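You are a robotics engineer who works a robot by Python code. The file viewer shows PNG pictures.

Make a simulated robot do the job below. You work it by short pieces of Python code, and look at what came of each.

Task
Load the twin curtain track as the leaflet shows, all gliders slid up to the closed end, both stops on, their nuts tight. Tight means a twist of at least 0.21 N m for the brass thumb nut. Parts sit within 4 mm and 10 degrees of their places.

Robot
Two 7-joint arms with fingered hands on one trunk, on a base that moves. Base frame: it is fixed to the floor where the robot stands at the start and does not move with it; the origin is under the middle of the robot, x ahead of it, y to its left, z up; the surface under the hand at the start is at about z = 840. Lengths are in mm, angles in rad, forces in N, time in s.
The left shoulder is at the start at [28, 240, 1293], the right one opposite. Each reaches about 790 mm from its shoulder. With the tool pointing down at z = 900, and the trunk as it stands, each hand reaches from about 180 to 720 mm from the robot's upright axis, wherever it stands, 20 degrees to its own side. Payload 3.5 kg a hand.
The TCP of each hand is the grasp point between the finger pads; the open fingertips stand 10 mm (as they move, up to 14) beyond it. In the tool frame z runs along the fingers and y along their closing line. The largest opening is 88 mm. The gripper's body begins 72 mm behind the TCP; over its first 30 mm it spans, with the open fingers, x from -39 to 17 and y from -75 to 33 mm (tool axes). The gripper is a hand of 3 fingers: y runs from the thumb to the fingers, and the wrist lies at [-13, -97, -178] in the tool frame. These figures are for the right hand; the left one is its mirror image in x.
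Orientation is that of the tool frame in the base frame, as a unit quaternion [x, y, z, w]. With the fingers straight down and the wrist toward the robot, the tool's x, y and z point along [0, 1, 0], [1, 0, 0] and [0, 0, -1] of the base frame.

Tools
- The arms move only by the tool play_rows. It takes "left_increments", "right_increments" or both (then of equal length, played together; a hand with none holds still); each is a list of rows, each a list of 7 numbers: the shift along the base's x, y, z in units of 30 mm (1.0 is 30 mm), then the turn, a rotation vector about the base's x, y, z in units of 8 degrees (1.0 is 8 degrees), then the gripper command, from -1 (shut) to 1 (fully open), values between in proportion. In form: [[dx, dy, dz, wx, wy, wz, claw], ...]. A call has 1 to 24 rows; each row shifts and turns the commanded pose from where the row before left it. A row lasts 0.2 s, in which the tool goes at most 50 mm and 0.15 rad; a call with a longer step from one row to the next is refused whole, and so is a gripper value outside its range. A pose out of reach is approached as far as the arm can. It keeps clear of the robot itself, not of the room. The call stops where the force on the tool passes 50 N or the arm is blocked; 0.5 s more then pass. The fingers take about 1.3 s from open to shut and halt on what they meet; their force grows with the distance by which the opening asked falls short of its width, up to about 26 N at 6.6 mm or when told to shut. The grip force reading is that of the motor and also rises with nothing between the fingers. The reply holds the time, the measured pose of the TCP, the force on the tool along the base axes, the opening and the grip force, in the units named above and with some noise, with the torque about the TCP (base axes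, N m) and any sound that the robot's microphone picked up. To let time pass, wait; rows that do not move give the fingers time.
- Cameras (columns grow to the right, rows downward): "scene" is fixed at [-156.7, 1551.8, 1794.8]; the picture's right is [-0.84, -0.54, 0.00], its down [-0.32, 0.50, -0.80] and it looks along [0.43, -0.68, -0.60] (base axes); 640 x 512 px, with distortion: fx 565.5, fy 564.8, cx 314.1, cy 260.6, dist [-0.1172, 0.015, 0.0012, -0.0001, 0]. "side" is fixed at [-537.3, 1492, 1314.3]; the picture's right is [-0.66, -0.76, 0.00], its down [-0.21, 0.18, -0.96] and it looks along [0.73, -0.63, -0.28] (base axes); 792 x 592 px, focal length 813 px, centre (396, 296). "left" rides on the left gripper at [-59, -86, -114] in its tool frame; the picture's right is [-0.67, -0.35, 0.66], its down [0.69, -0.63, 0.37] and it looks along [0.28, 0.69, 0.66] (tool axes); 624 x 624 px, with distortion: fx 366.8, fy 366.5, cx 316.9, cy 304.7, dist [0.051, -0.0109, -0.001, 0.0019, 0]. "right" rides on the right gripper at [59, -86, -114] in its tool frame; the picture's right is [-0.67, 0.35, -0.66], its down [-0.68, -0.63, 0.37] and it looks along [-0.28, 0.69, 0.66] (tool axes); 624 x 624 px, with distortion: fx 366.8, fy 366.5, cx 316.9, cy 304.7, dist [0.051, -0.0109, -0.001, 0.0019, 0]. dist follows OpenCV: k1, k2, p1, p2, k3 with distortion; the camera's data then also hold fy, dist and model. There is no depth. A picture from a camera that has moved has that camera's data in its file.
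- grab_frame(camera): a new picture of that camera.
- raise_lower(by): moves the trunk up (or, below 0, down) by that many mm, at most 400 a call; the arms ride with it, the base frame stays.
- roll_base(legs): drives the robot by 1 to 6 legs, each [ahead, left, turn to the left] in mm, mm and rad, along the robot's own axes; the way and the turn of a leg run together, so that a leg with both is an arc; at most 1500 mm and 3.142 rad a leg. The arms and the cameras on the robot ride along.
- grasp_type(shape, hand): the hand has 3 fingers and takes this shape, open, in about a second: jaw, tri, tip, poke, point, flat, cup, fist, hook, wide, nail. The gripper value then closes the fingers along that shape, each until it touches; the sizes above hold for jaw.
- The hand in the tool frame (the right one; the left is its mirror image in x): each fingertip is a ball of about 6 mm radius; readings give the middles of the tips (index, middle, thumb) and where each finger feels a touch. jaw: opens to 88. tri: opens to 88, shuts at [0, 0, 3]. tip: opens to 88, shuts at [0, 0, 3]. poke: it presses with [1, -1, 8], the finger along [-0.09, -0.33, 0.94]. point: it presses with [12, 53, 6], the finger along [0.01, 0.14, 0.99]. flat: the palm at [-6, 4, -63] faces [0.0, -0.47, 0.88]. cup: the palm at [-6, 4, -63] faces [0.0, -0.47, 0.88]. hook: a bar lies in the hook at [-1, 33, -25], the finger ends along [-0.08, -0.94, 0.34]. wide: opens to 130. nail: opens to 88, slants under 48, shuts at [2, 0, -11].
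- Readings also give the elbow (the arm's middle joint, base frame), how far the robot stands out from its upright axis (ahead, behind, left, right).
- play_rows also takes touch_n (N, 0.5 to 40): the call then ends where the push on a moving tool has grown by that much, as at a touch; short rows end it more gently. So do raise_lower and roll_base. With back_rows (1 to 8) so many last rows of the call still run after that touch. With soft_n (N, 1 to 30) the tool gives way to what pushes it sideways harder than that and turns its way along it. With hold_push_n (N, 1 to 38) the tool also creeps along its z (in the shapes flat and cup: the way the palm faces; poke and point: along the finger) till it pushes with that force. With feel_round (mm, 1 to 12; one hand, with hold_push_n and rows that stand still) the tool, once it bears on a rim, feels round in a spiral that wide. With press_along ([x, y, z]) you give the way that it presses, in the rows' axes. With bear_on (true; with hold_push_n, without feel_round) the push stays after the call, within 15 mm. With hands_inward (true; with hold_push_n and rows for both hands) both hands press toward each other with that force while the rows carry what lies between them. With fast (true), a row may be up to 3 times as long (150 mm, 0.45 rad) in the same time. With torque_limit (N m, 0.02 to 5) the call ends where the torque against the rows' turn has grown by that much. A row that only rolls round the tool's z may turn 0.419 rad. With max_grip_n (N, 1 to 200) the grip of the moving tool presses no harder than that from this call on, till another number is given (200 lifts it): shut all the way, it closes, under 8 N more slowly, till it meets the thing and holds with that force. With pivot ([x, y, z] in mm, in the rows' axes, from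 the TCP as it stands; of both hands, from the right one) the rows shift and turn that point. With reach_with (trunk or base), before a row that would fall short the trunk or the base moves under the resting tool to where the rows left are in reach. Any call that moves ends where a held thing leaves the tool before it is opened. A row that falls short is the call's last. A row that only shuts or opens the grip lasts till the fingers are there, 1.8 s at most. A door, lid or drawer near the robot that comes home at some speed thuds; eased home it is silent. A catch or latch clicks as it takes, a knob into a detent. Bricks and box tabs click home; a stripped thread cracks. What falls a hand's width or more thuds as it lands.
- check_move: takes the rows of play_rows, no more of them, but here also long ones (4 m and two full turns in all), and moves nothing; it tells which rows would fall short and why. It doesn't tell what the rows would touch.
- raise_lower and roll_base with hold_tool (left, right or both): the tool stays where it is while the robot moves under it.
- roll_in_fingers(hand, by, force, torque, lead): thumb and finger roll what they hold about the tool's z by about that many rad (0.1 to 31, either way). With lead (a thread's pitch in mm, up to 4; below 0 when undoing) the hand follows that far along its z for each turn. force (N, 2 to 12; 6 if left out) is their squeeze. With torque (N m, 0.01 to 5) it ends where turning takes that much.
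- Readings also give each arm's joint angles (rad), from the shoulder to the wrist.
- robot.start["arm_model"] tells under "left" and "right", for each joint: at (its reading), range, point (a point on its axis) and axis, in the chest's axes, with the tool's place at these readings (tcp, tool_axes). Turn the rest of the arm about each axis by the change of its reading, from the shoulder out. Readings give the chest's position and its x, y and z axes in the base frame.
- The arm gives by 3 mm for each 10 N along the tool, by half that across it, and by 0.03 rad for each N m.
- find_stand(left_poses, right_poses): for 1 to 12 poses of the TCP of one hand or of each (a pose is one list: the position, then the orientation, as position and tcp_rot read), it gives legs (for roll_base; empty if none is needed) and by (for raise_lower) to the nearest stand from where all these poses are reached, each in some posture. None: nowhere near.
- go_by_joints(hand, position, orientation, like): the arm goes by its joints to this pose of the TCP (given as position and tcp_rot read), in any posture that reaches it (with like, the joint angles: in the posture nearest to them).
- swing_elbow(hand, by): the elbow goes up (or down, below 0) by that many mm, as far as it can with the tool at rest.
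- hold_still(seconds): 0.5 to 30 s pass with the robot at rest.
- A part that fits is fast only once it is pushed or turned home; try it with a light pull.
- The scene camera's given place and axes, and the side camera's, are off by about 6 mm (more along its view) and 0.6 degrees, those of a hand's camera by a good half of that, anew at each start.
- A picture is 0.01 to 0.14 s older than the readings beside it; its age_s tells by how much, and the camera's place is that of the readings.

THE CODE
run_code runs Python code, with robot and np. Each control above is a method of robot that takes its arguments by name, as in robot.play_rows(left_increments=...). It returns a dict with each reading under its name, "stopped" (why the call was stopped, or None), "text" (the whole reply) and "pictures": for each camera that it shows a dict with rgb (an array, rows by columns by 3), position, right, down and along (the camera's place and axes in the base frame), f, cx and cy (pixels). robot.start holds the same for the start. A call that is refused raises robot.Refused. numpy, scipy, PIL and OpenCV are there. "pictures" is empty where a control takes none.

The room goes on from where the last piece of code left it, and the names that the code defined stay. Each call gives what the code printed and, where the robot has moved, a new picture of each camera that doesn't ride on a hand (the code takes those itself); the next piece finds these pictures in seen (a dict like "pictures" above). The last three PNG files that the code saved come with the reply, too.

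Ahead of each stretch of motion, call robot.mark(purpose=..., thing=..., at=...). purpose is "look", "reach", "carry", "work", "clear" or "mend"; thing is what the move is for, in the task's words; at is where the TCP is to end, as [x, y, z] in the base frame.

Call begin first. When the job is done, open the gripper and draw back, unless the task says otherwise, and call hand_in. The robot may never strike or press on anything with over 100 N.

Request:
begin()

```text
The code runs in /workdir/runs/start0.
time_s: 0.0
left_position: [492.8, 266.6, 1089.3]
left_tcp_rot: [0.707, 0.707, -0.001, -0.001]
left_ft_force: [0.5, 0.0, 0.1]
left_wrist_torque: [0.03, 0.01, 0.01]
left_width: 87.7
left_grasp_force: 0.1
left_shape: jaw
left_fingertips: [[-4.8, 48.8, 2.0], [9.0, 50.2, 2.9], [-0.1, -50.2, 1.2]]
left_joint angles: [0.557, 0.204, 0.178, 1.986, 1.075, -2.396, 0.956]
left_elbow: [204.3, 289.7, 1053.4]
right_position: [493.0, -134.8, 1115.0]
right_tcp_rot: [0.707, 0.707, -0.001, 0.0]
right_ft_force: [-0.4, 0.2, 0.4]
right_wrist_torque: [-0.03, -0.04, 0.0]
right_width: 87.6
right_grasp_force: 0.1
right_shape: jaw
right_fingertips: [[4.8, 48.8, 1.5], [-8.8, 49.6, 3.4], [-0.4, -50.0, 1.3]]
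right_joint angles: [0.689, -0.209, 0.082, 1.96, 0.679, -2.484, 0.972]
right_elbow: [217.5, -154.4, 1070.0]
trunk travel left (down, up): [-365.0, 90.0]
robot x, y, heading: [-5.0, -1.5, -0.001]
stands out: [557.0, 230.0, 341.0, 312.0]
chest position: [-19.9, 1.8, 1290.3]
chest axes: [[0.9997, 0.0, -0.0252], [0.0, 1.0, -0.0006], [0.0252, 0.0006, 0.9997]]
at 0 s; pictures: scene, side
```

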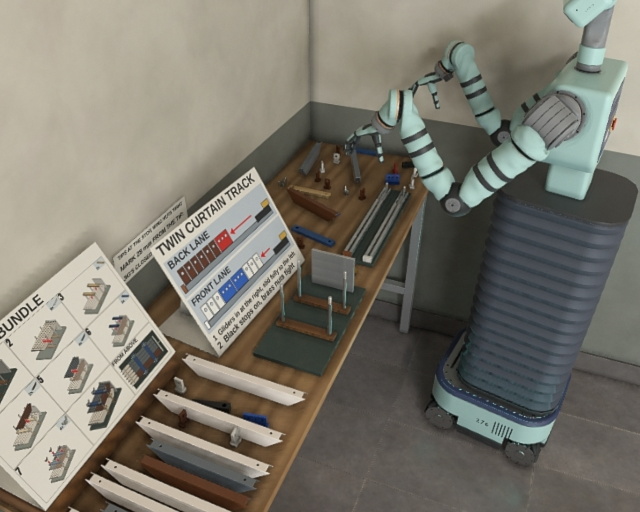

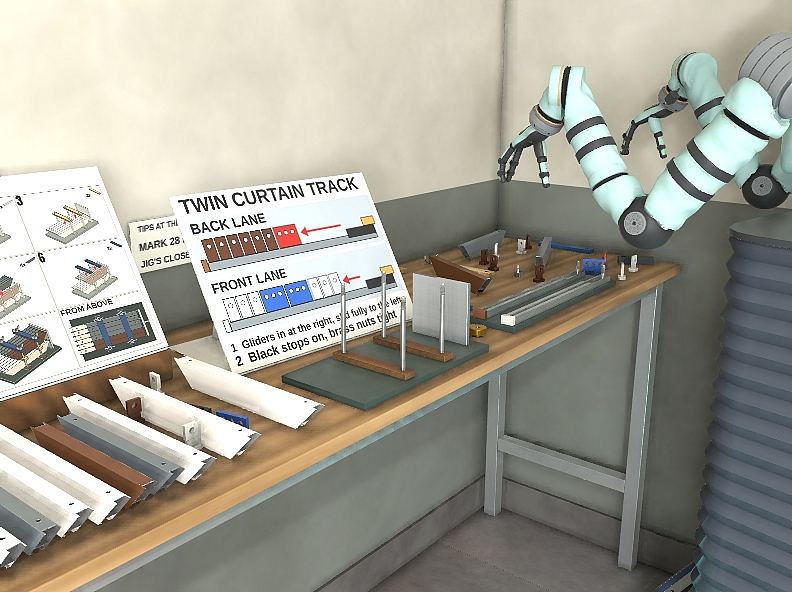

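```python
from PIL import Image
import cv2, os
print(robot.start.keys())
def save(p,name,crop=None,s=1):
    im=Image.fromarray(p['rgb'] if isinstance(p,dict) else p)
    if crop: im=im.crop(crop)
    if s!=1: im=im.resize((int(im.width*s),int(im.height*s)),Image.LANCZOS)
    im.save(name)
P0={}
for c in ['scene','side','left','right']:
    r=robot.grab_frame(camera=c); P0[c]=r['pictures'][c]
    print(c,{k:v for k,v in P0[c].items() if k!='rgb'})
save(P0['side'],'a.png',(160,160,430,380),4)
save(P0['left'],'b.png',None,1.5)
save(P0['right'],'c.png',None,1.5)
print(robot.start['arm_model'])
```

```text
dict_keys(['stopped', 'text', 'time_s', 'left_position', 'left_tcp_rot', 'left_ft_force', 'left_wrist_torque', 'left_width', 'left_grasp_force', 'left_shape', 'left_fingertips', 'left_joint angles', 'left_elbow', 'right_position', 'right_tcp_rot', 'right_ft_force', 'right_wrist_torque', 'right_width', 'right_grasp_force', 'right_shape', 'right_fingertips', 'right_joint angles', 'right_elbow', 'trunk travel left (down, up)', 'robot x, y, heading', 'stands out', 'chest position', 'chest axes', 'pictures', 'arm_model'])
scene {'position': array([-156.7, 1551.8, 1794.8]), 'right': array([-0.8434, -0.5373,  0.    ]), 'down': array([-0.3209,  0.5036, -0.8021]), 'along': array([ 0.431 , -0.6765, -0.5972]), 'f': 565.5, 'cx': 314.1, 'cy': 260.6, 'fy': 564.8, 'dist': array([-1.172e-01,  1.500e-02,  1.200e-03, -1.000e-04,  0.000e+00]), 'model': 'radial', 'age_s': 0.035}
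side {'position': array([-537.3, 1492. , 1314.3]), 'right': array([-0.6554, -0.7552,  0.    ]), 'down': array([-0.2078,  0.1804, -0.9614]), 'along': array([ 0.7261, -0.6301, -0.2752]), 'f': 813.3, 'cx': 396.0, 'cy': 296.0, 'age_s': 0.039}
left {'position': array([ 406.9,  207.9, 1203.1]), 'right': array([-0.3498, -0.6704, -0.6544]), 'down': array([-0.6293,  0.6855, -0.3661]), 'along': array([ 0.694 ,  0.2838, -0.6616]), 'f': 366.8, 'cx': 316.9, 'cy': 304.7, 'fy': 366.5, 'dist': array([ 0.051 , -0.0109, -0.001 ,  0.0019,  0.    ]), 'model': 'radial', 'age_s': 0.053}
right {'position': array([ 406.7,  -74.2, 1229.3]), 'right': array([ 0.3494, -0.6692,  0.6559]), 'down': array([-0.6302, -0.6858, -0.3639]), 'along': array([ 0.6934, -0.2862, -0.6613]), 'f': 366.8, 'cx': 316.9, 'cy': 304.7, 'fy': 366.5, 'dist': array([ 0.051 , -0.0109, -0.001 ,  0.0019,  0.    ]), 'model': 'radial', 'age_s': 0.041}
{'left': {'at': [0.55711, 0.20473, 0.17837, 1.98671, 1.076, -2.39634, 0.95644], 'range': [[-1.15192, 2.96706], [-0.40143, 2.56563], [-2.56563, 2.56563], [0.03491, 2.51327], [-2.86234, 2.86234], [-2.86234, 2.86234], [-3.00197, 3.00197]], 'point': [[37.1, 172.2, 1.3], [47.6, 238.7, 4.2], [95.3, 253.1, -71.1], [231.0, 287.2, -231.4], [305.8, 287.4, -171.4], [414.3, 278.2, -10.3], [448.5, 278.2, -53.4]], 'axis': [[0.0007, -0.9552, -0.2961], [0.8477, -0.1565, 0.5069], [-0.5282, -0.1594, 0.834], [0.1014, -0.987, -0.1244], [-0.5579, 0.0471, -0.8286], [-0.865, -0.4992, -0.0496], [-0.6228, -0.0006, 0.7824]], 'slides': [False, False, False, False, False, False, False], 'tcp': [515.8, 265.6, -185.5], 'tool_axes': [[-0.0001, 1.0, 0.0006], [0.9997, 0.0001, 0.0265], [0.0265, 0.0006, -0.9997]]}, 'right': {'at': [0.68975, -0.20926, 0.08221, 1.95983, 0.67823, -2.48273, 0.9718], 'range': [[-1.15192,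 2.96706], [-0.40143, 2.56563], [-2.56563, 2.56563], [0.03491, 2.51327], [-2.86234, 2.86234], [-2.86234, 2.86234], [-3.00197, 3.00197]], 'point': [[37.1, -173.8, 1.0], [49.8, -239.9, 5.4], [100.1, -215.7, -65.6], [240.5, -156.3, -214.0], [311.9, -147.9, -150.4], [413.4, -147.9, 15.3], [447.6, -147.9, -27.7]], 'axis': [[-0.0006, -0.9555, 0.2949], [-0.77, -0.1877, -0.6098], [0.5574, 0.2672, -0.7861], [0.2462, -0.9574, -0.1508], [0.5222, 0.0, 0.8528], [0.8708, -0.4887, 0.0532], [0.6222, 0.0, -0.7829]], 'slides': [False, False, False, False, False, False, False], 'tcp': [514.8, -135.2, -159.9], 'tool_axes': [[0.0005, 1.0, 0.0004], [0.9997, -0.0005, 0.0258], [0.0258, 0.0003, -0.9997]]}}
at 0 s; pictures: a.png, b.png, c.png
```

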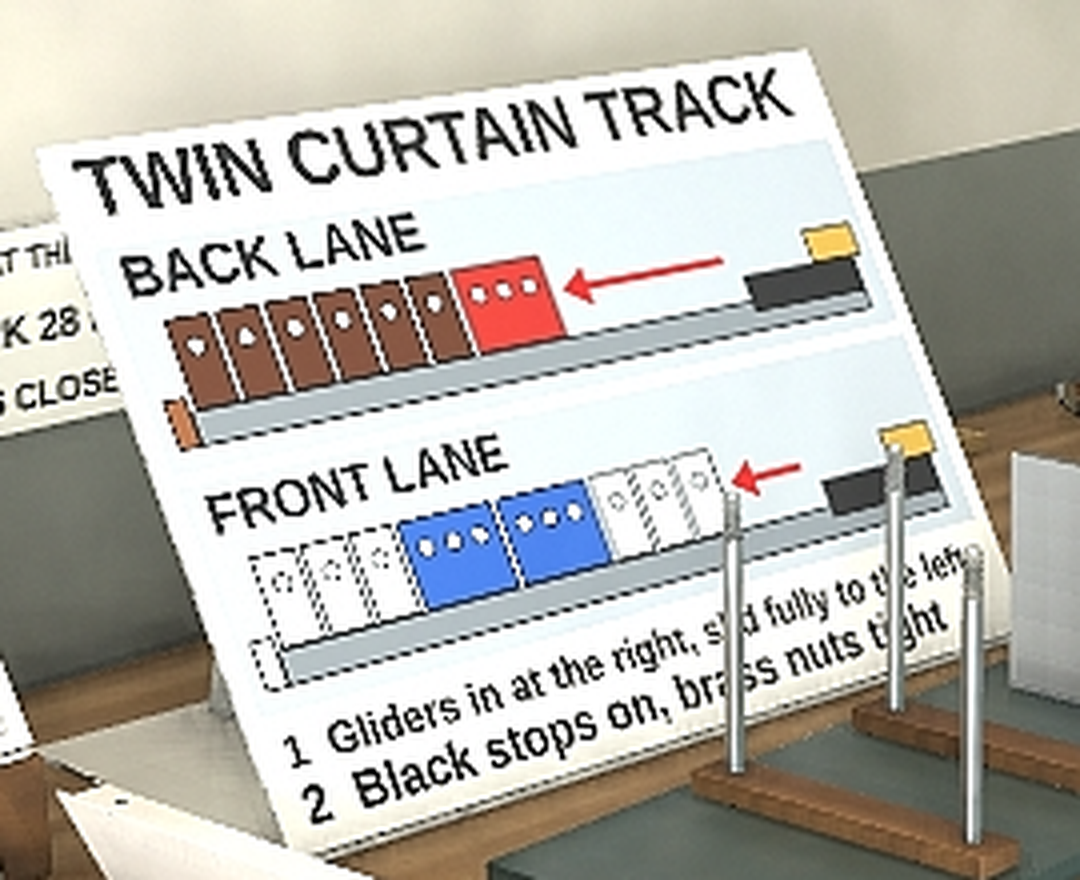

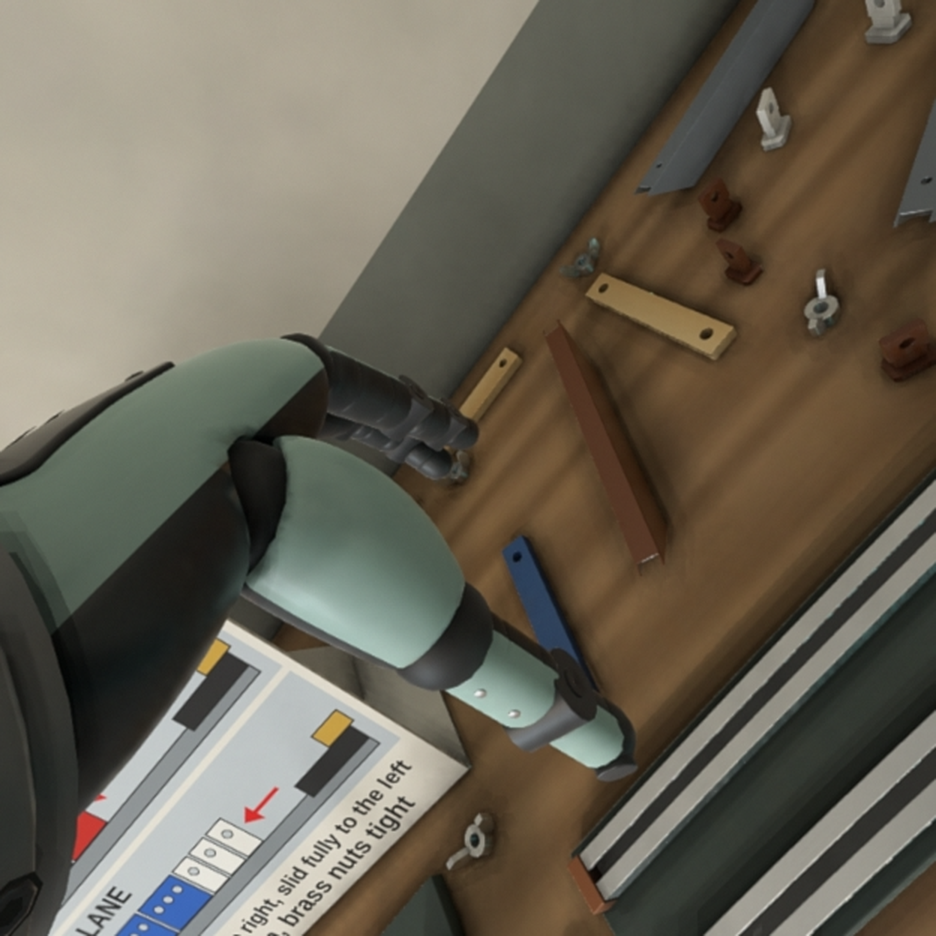

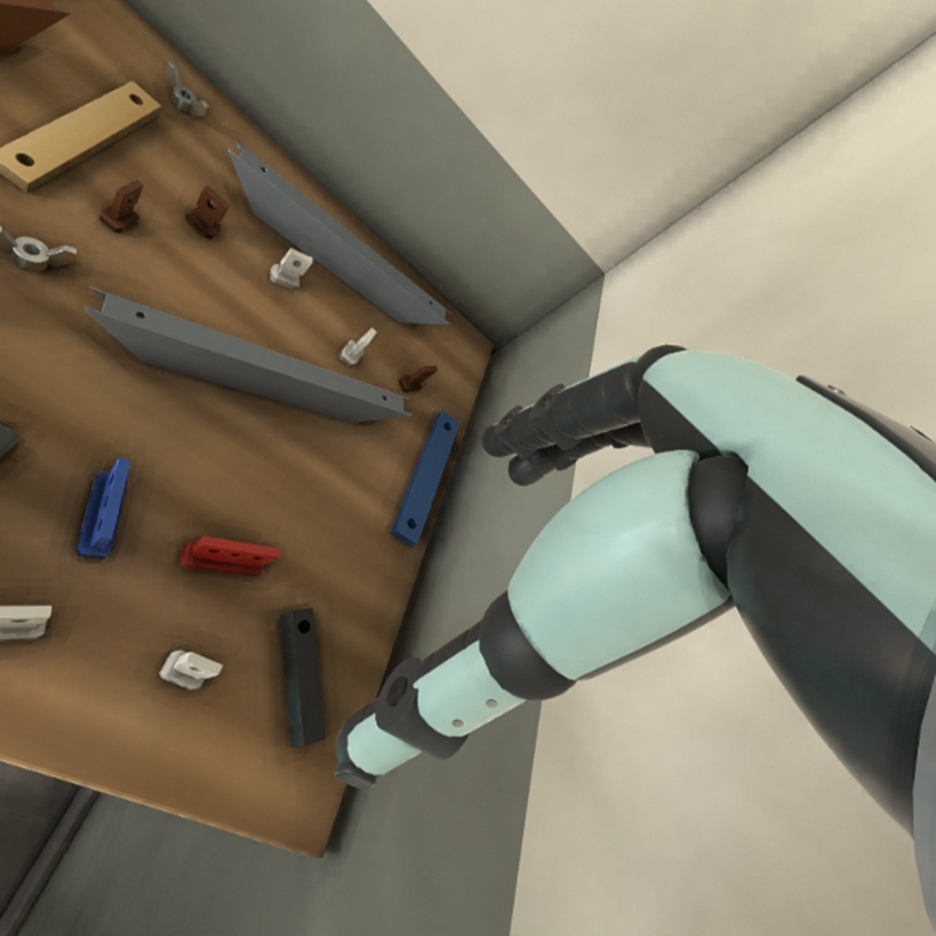

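```python
save(P0['side'],'a.png',(400,210,700,390),5)
save(P0['scene'],'b.png',(250,130,440,300),6)
save(P0['side'],'c.png',(0,320,400,592),3.5)
```

```text
at 0 s; pictures: a.png, b.png, c.png
```

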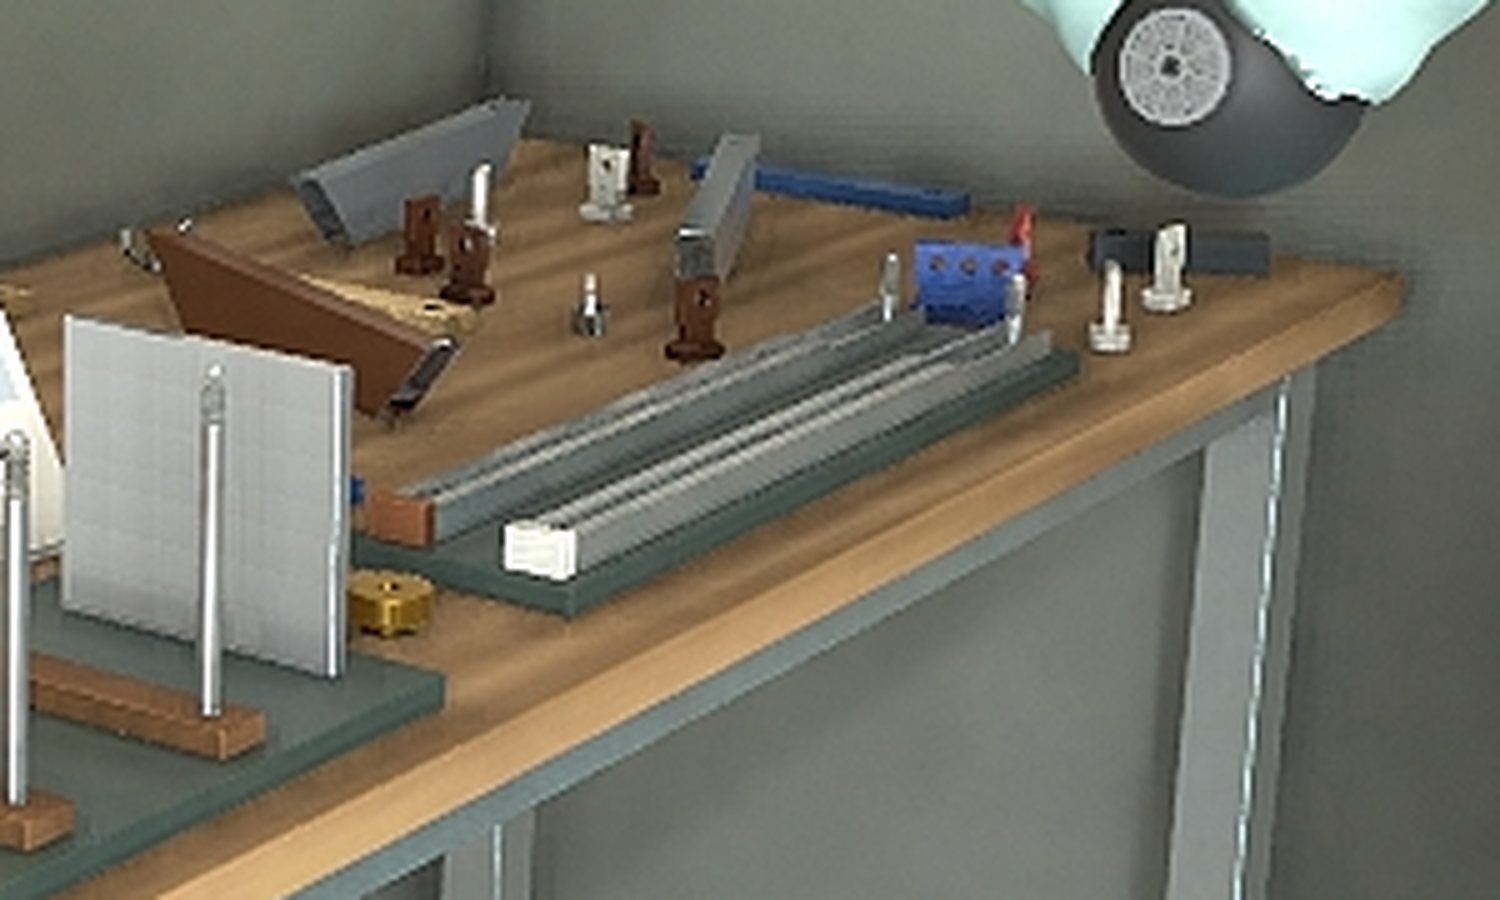

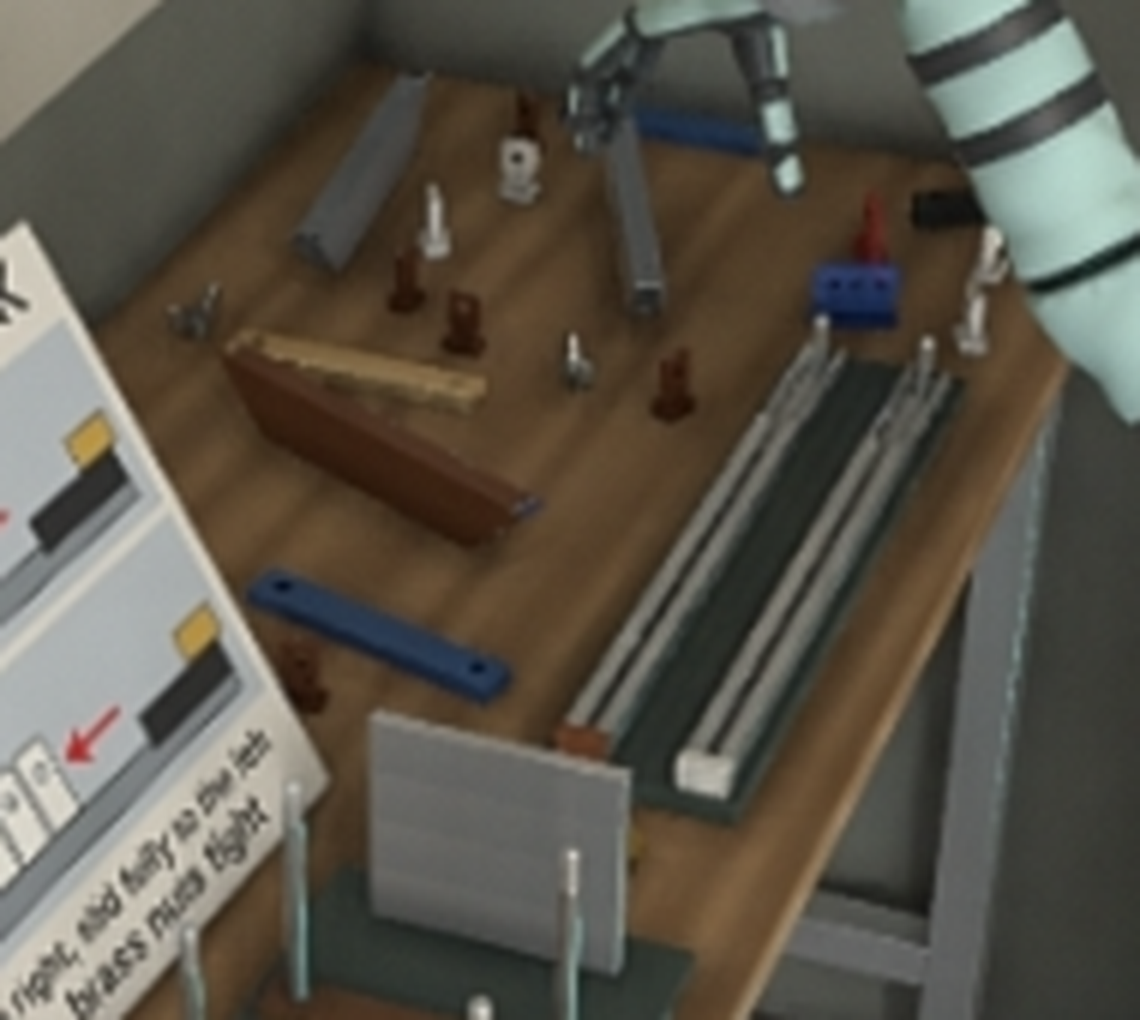

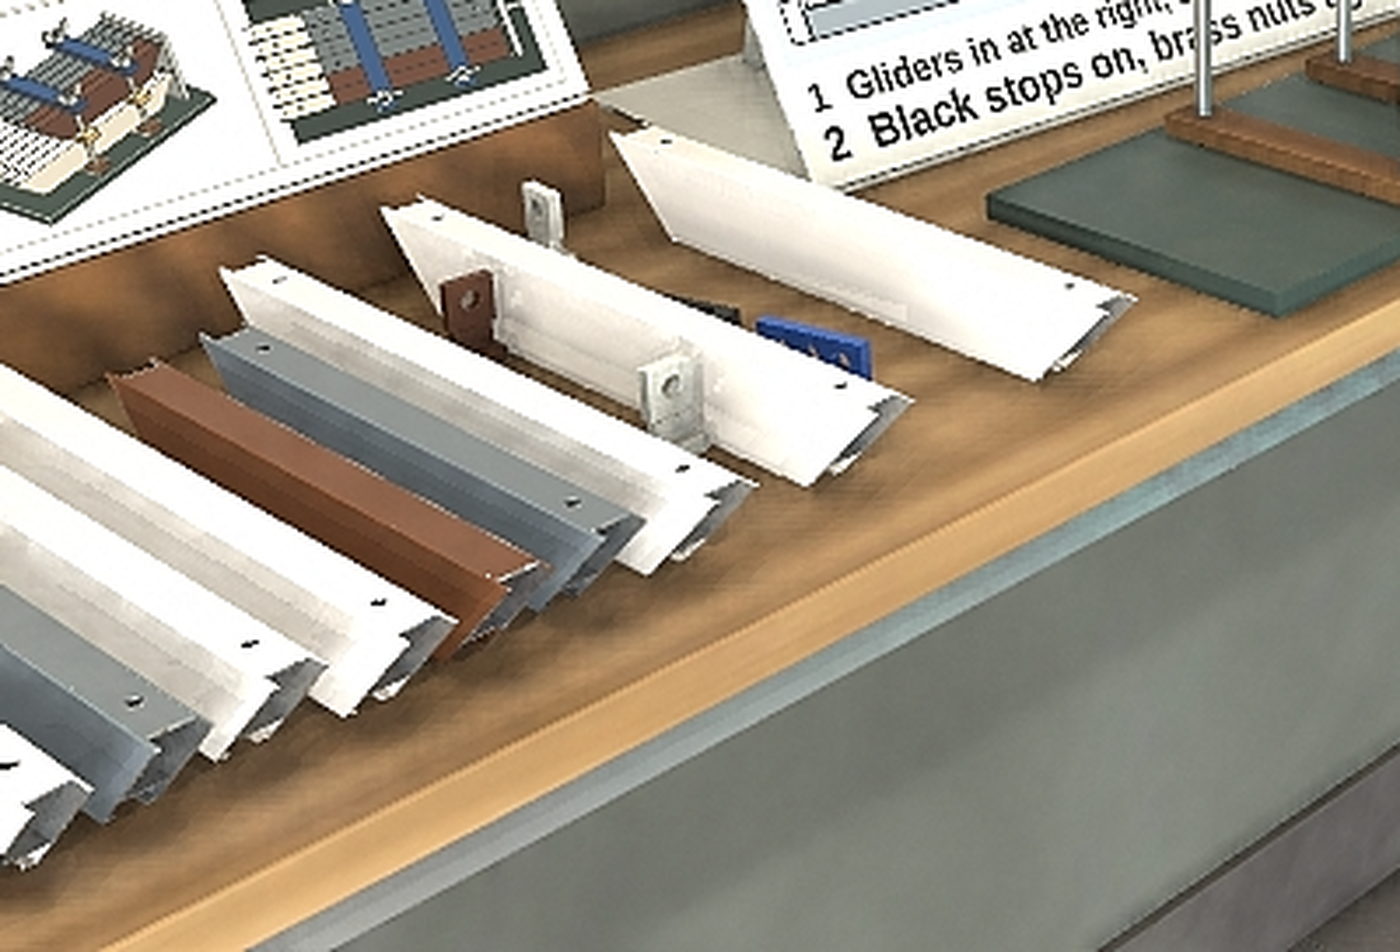

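```python
from scipy.spatial.transform import Rotation as Rot
from PIL import ImageDraw
def camK(p):
    K=np.array([[p['f'],0,p['cx']],[0,p.get('fy',p['f']),p['cy']],[0,0,1.]])
    d=np.array(p.get('dist',np.zeros(5)),float)
    R=np.array([p['right'],p['down'],p['along']],float)
    U,_,Vt=np.linalg.svd(R); R=U@Vt
    return K,d,R,np.array(p['position'],float)
def proj(p,X):
    K,d,R,t=camK(p); X=np.asarray(X,float); sh=X.shape[:-1]
    Y=(X.reshape(-1,3)-t)@R.T
    z=Y[:,2].copy(); bad=z<1; z[bad]=1
    x=Y[:,0]/z; y=Y[:,1]/z; r2=x*x+y*y
    k=1+d[0]*r2+d[1]*r2*r2+d[4]*r2**3
    xd=x*k+2*d[2]*x*y+d[3]*(r2+2*x*x); yd=y*k+d[2]*(r2+2*y*y)+2*d[3]*x*y
    uv=np.stack([K[0,0]*xd+K[0,2],K[1,1]*yd+K[1,2]],-1)
    uv[bad|(r2>2.2)]=-1e4
    return uv.reshape(sh+(2,))
def ray(p,uv):
    K,d,R,t=camK(p)
    n=cv2.undistortPointsIter(np.array([[uv]],float),K,d,None,None,(3,50,1e-9))[0,0]
    v=R.T@np.array([n[0],n[1],1.]); return t,v/np.linalg.norm(v)
def onz(p,uv,z):
    t,v=ray(p,uv); return t+v*(z-t[2])/v[2]
def tri(obs):
    A=np.zeros((3,3));b=np.zeros(3);rs=[]
    for p,uv in obs:
        t,v=ray(p,uv);M=np.eye(3)-np.outer(v,v);A+=M;b+=M@t;rs.append((t,M))
    X=np.linalg.solve(A,b)
    return X,[round(float(np.linalg.norm(M@(X-t))),1) for t,M in rs]
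def ortho(p,xr,yr,z,s=2,grid=50,name=None):
    # image: right = -y, up = +x
    ys=yr[1]-(np.arange(int((yr[1]-yr[0])*s)))/s; xs=xr[1]-(np.arange(int((xr[1]-xr[0])*s)))/s
    Y,X=np.meshgrid(ys,xs); uv=proj(p,np.stack([X,Y,np.full_like(X,z)],-1)).astype(np.float32)
    im=Image.fromarray(cv2.remap(p['rgb'],uv[...,0],uv[...,1],cv2.INTER_CUBIC))
    if grid:
        dr=ImageDraw.Draw(im,'RGBA')
        for x in range(int(np.ceil(xr[0]/grid))*grid,int(xr[1])+1,grid):
            v=(xr[1]-x)*s; dr.line([(0,v),(im.width,v)],fill=(0,255,255,60)); dr.text((2,v+1),str(x),fill=(255,255,0,255))
        for y in range(int(np.ceil(yr[0]/grid))*grid,int(yr[1])+1,grid):
            u=(yr[1]-y)*s; dr.line([(u,0),(u,im.height)],fill=(0,255,255,60)); dr.text((u+2,2),str(y),fill=(255,255,0,255))
    if name: im.save(name)
    return im
ortho(P0['scene'],(250,900),(-400,1300),840,1,100,'a.png')
ortho(P0['left'],(250,900),(-400,500),840,1.6,50,'b.png')
ortho(P0['right'],(250,900),(-400,500),840,1.6,50,'c.png')
```

```text
at 0 s; pictures: a.png, b.png, c.png
```

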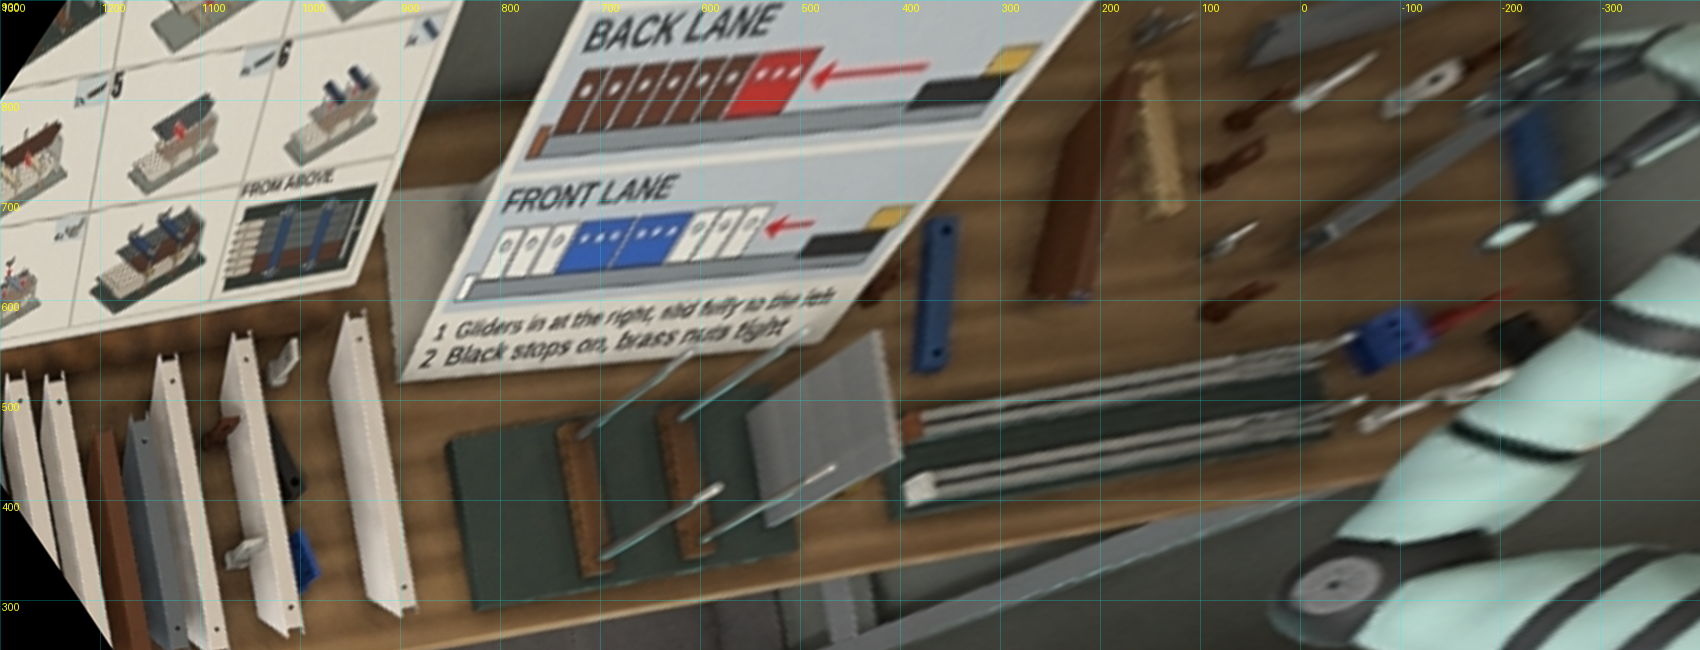

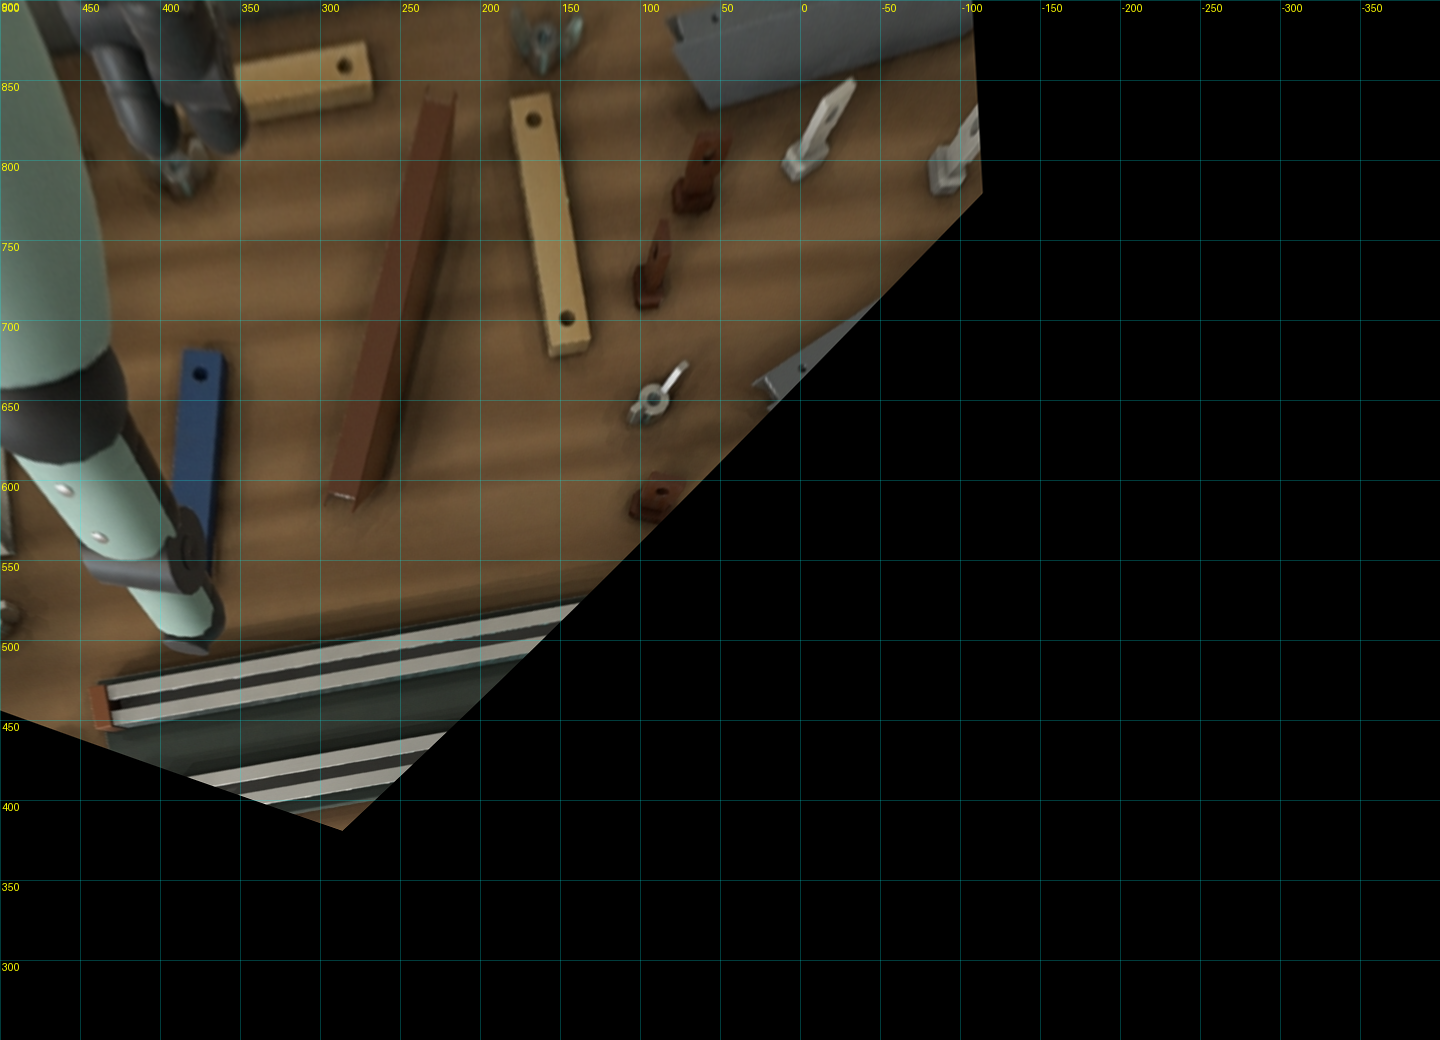

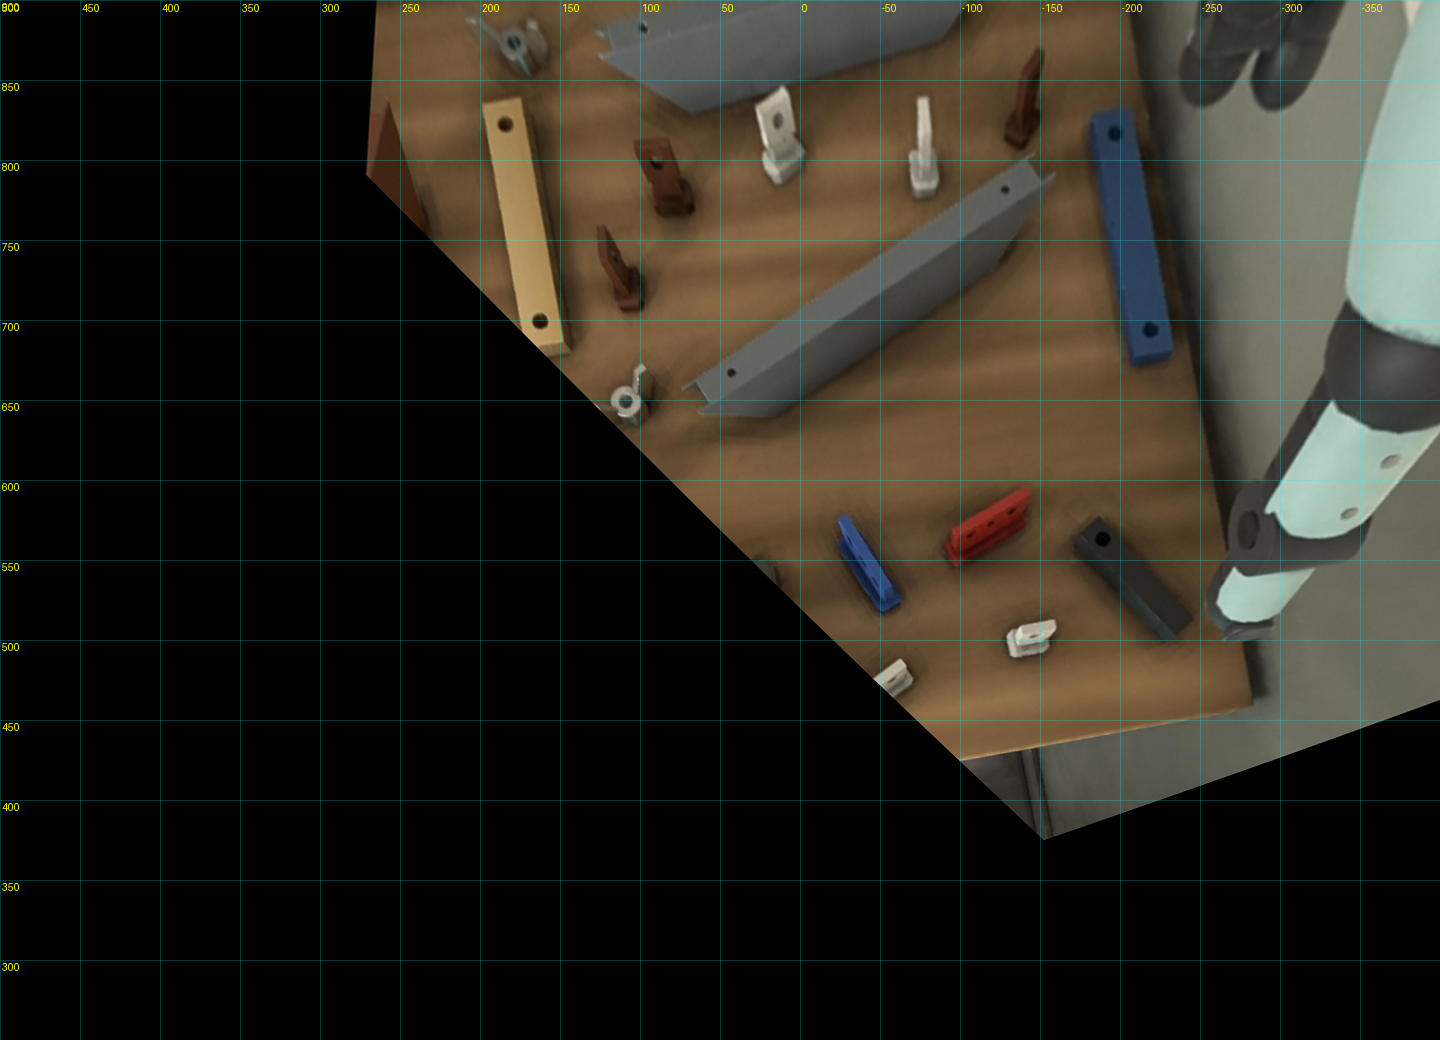

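```python
import time
def avg(c,n=8):
    ps=[robot.grab_frame(camera=c)['pictures'][c] for i in range(n)]
    p=dict(ps[-1]); p['rgb']=np.clip(np.mean([q['rgb'].astype(float) for q in ps],0)+.5,0,255).astype(np.uint8)
    for k in ['position','right','down','along']: p[k]=np.mean([q[k] for q in ps],0)
    p['all']=[np.r_[q['position'],q['along']] for q in ps]
    return p
t=time.time()
for c in ['scene','side','left','right']: P0[c]=avg(c,6)
print(time.time()-t, np.std(P0['left']['all'],0))
save(P0['scene'],'a.png',(90,320,330,512),6)
save(P0['scene'],'b.png',(380,0,640,512),2.5)
save(P0['side'],'c.png',(380,215,620,400),6)
r=robot.grab_frame(camera='left'); print(r['text']); print(r.keys())
print([m for m in dir(robot) if not m.startswith('_')])
```

```text
25.025038242340088 [5.68434189e-14 0.00000000e+00 2.27373675e-13 0.00000000e+00
 0.00000000e+00 0.00000000e+00]
taken
dict_keys(['stopped', 'text', 'taken', 'pictures'])
['Refused', 'start']
at 0 s; pictures: a.png, b.png, c.png
```

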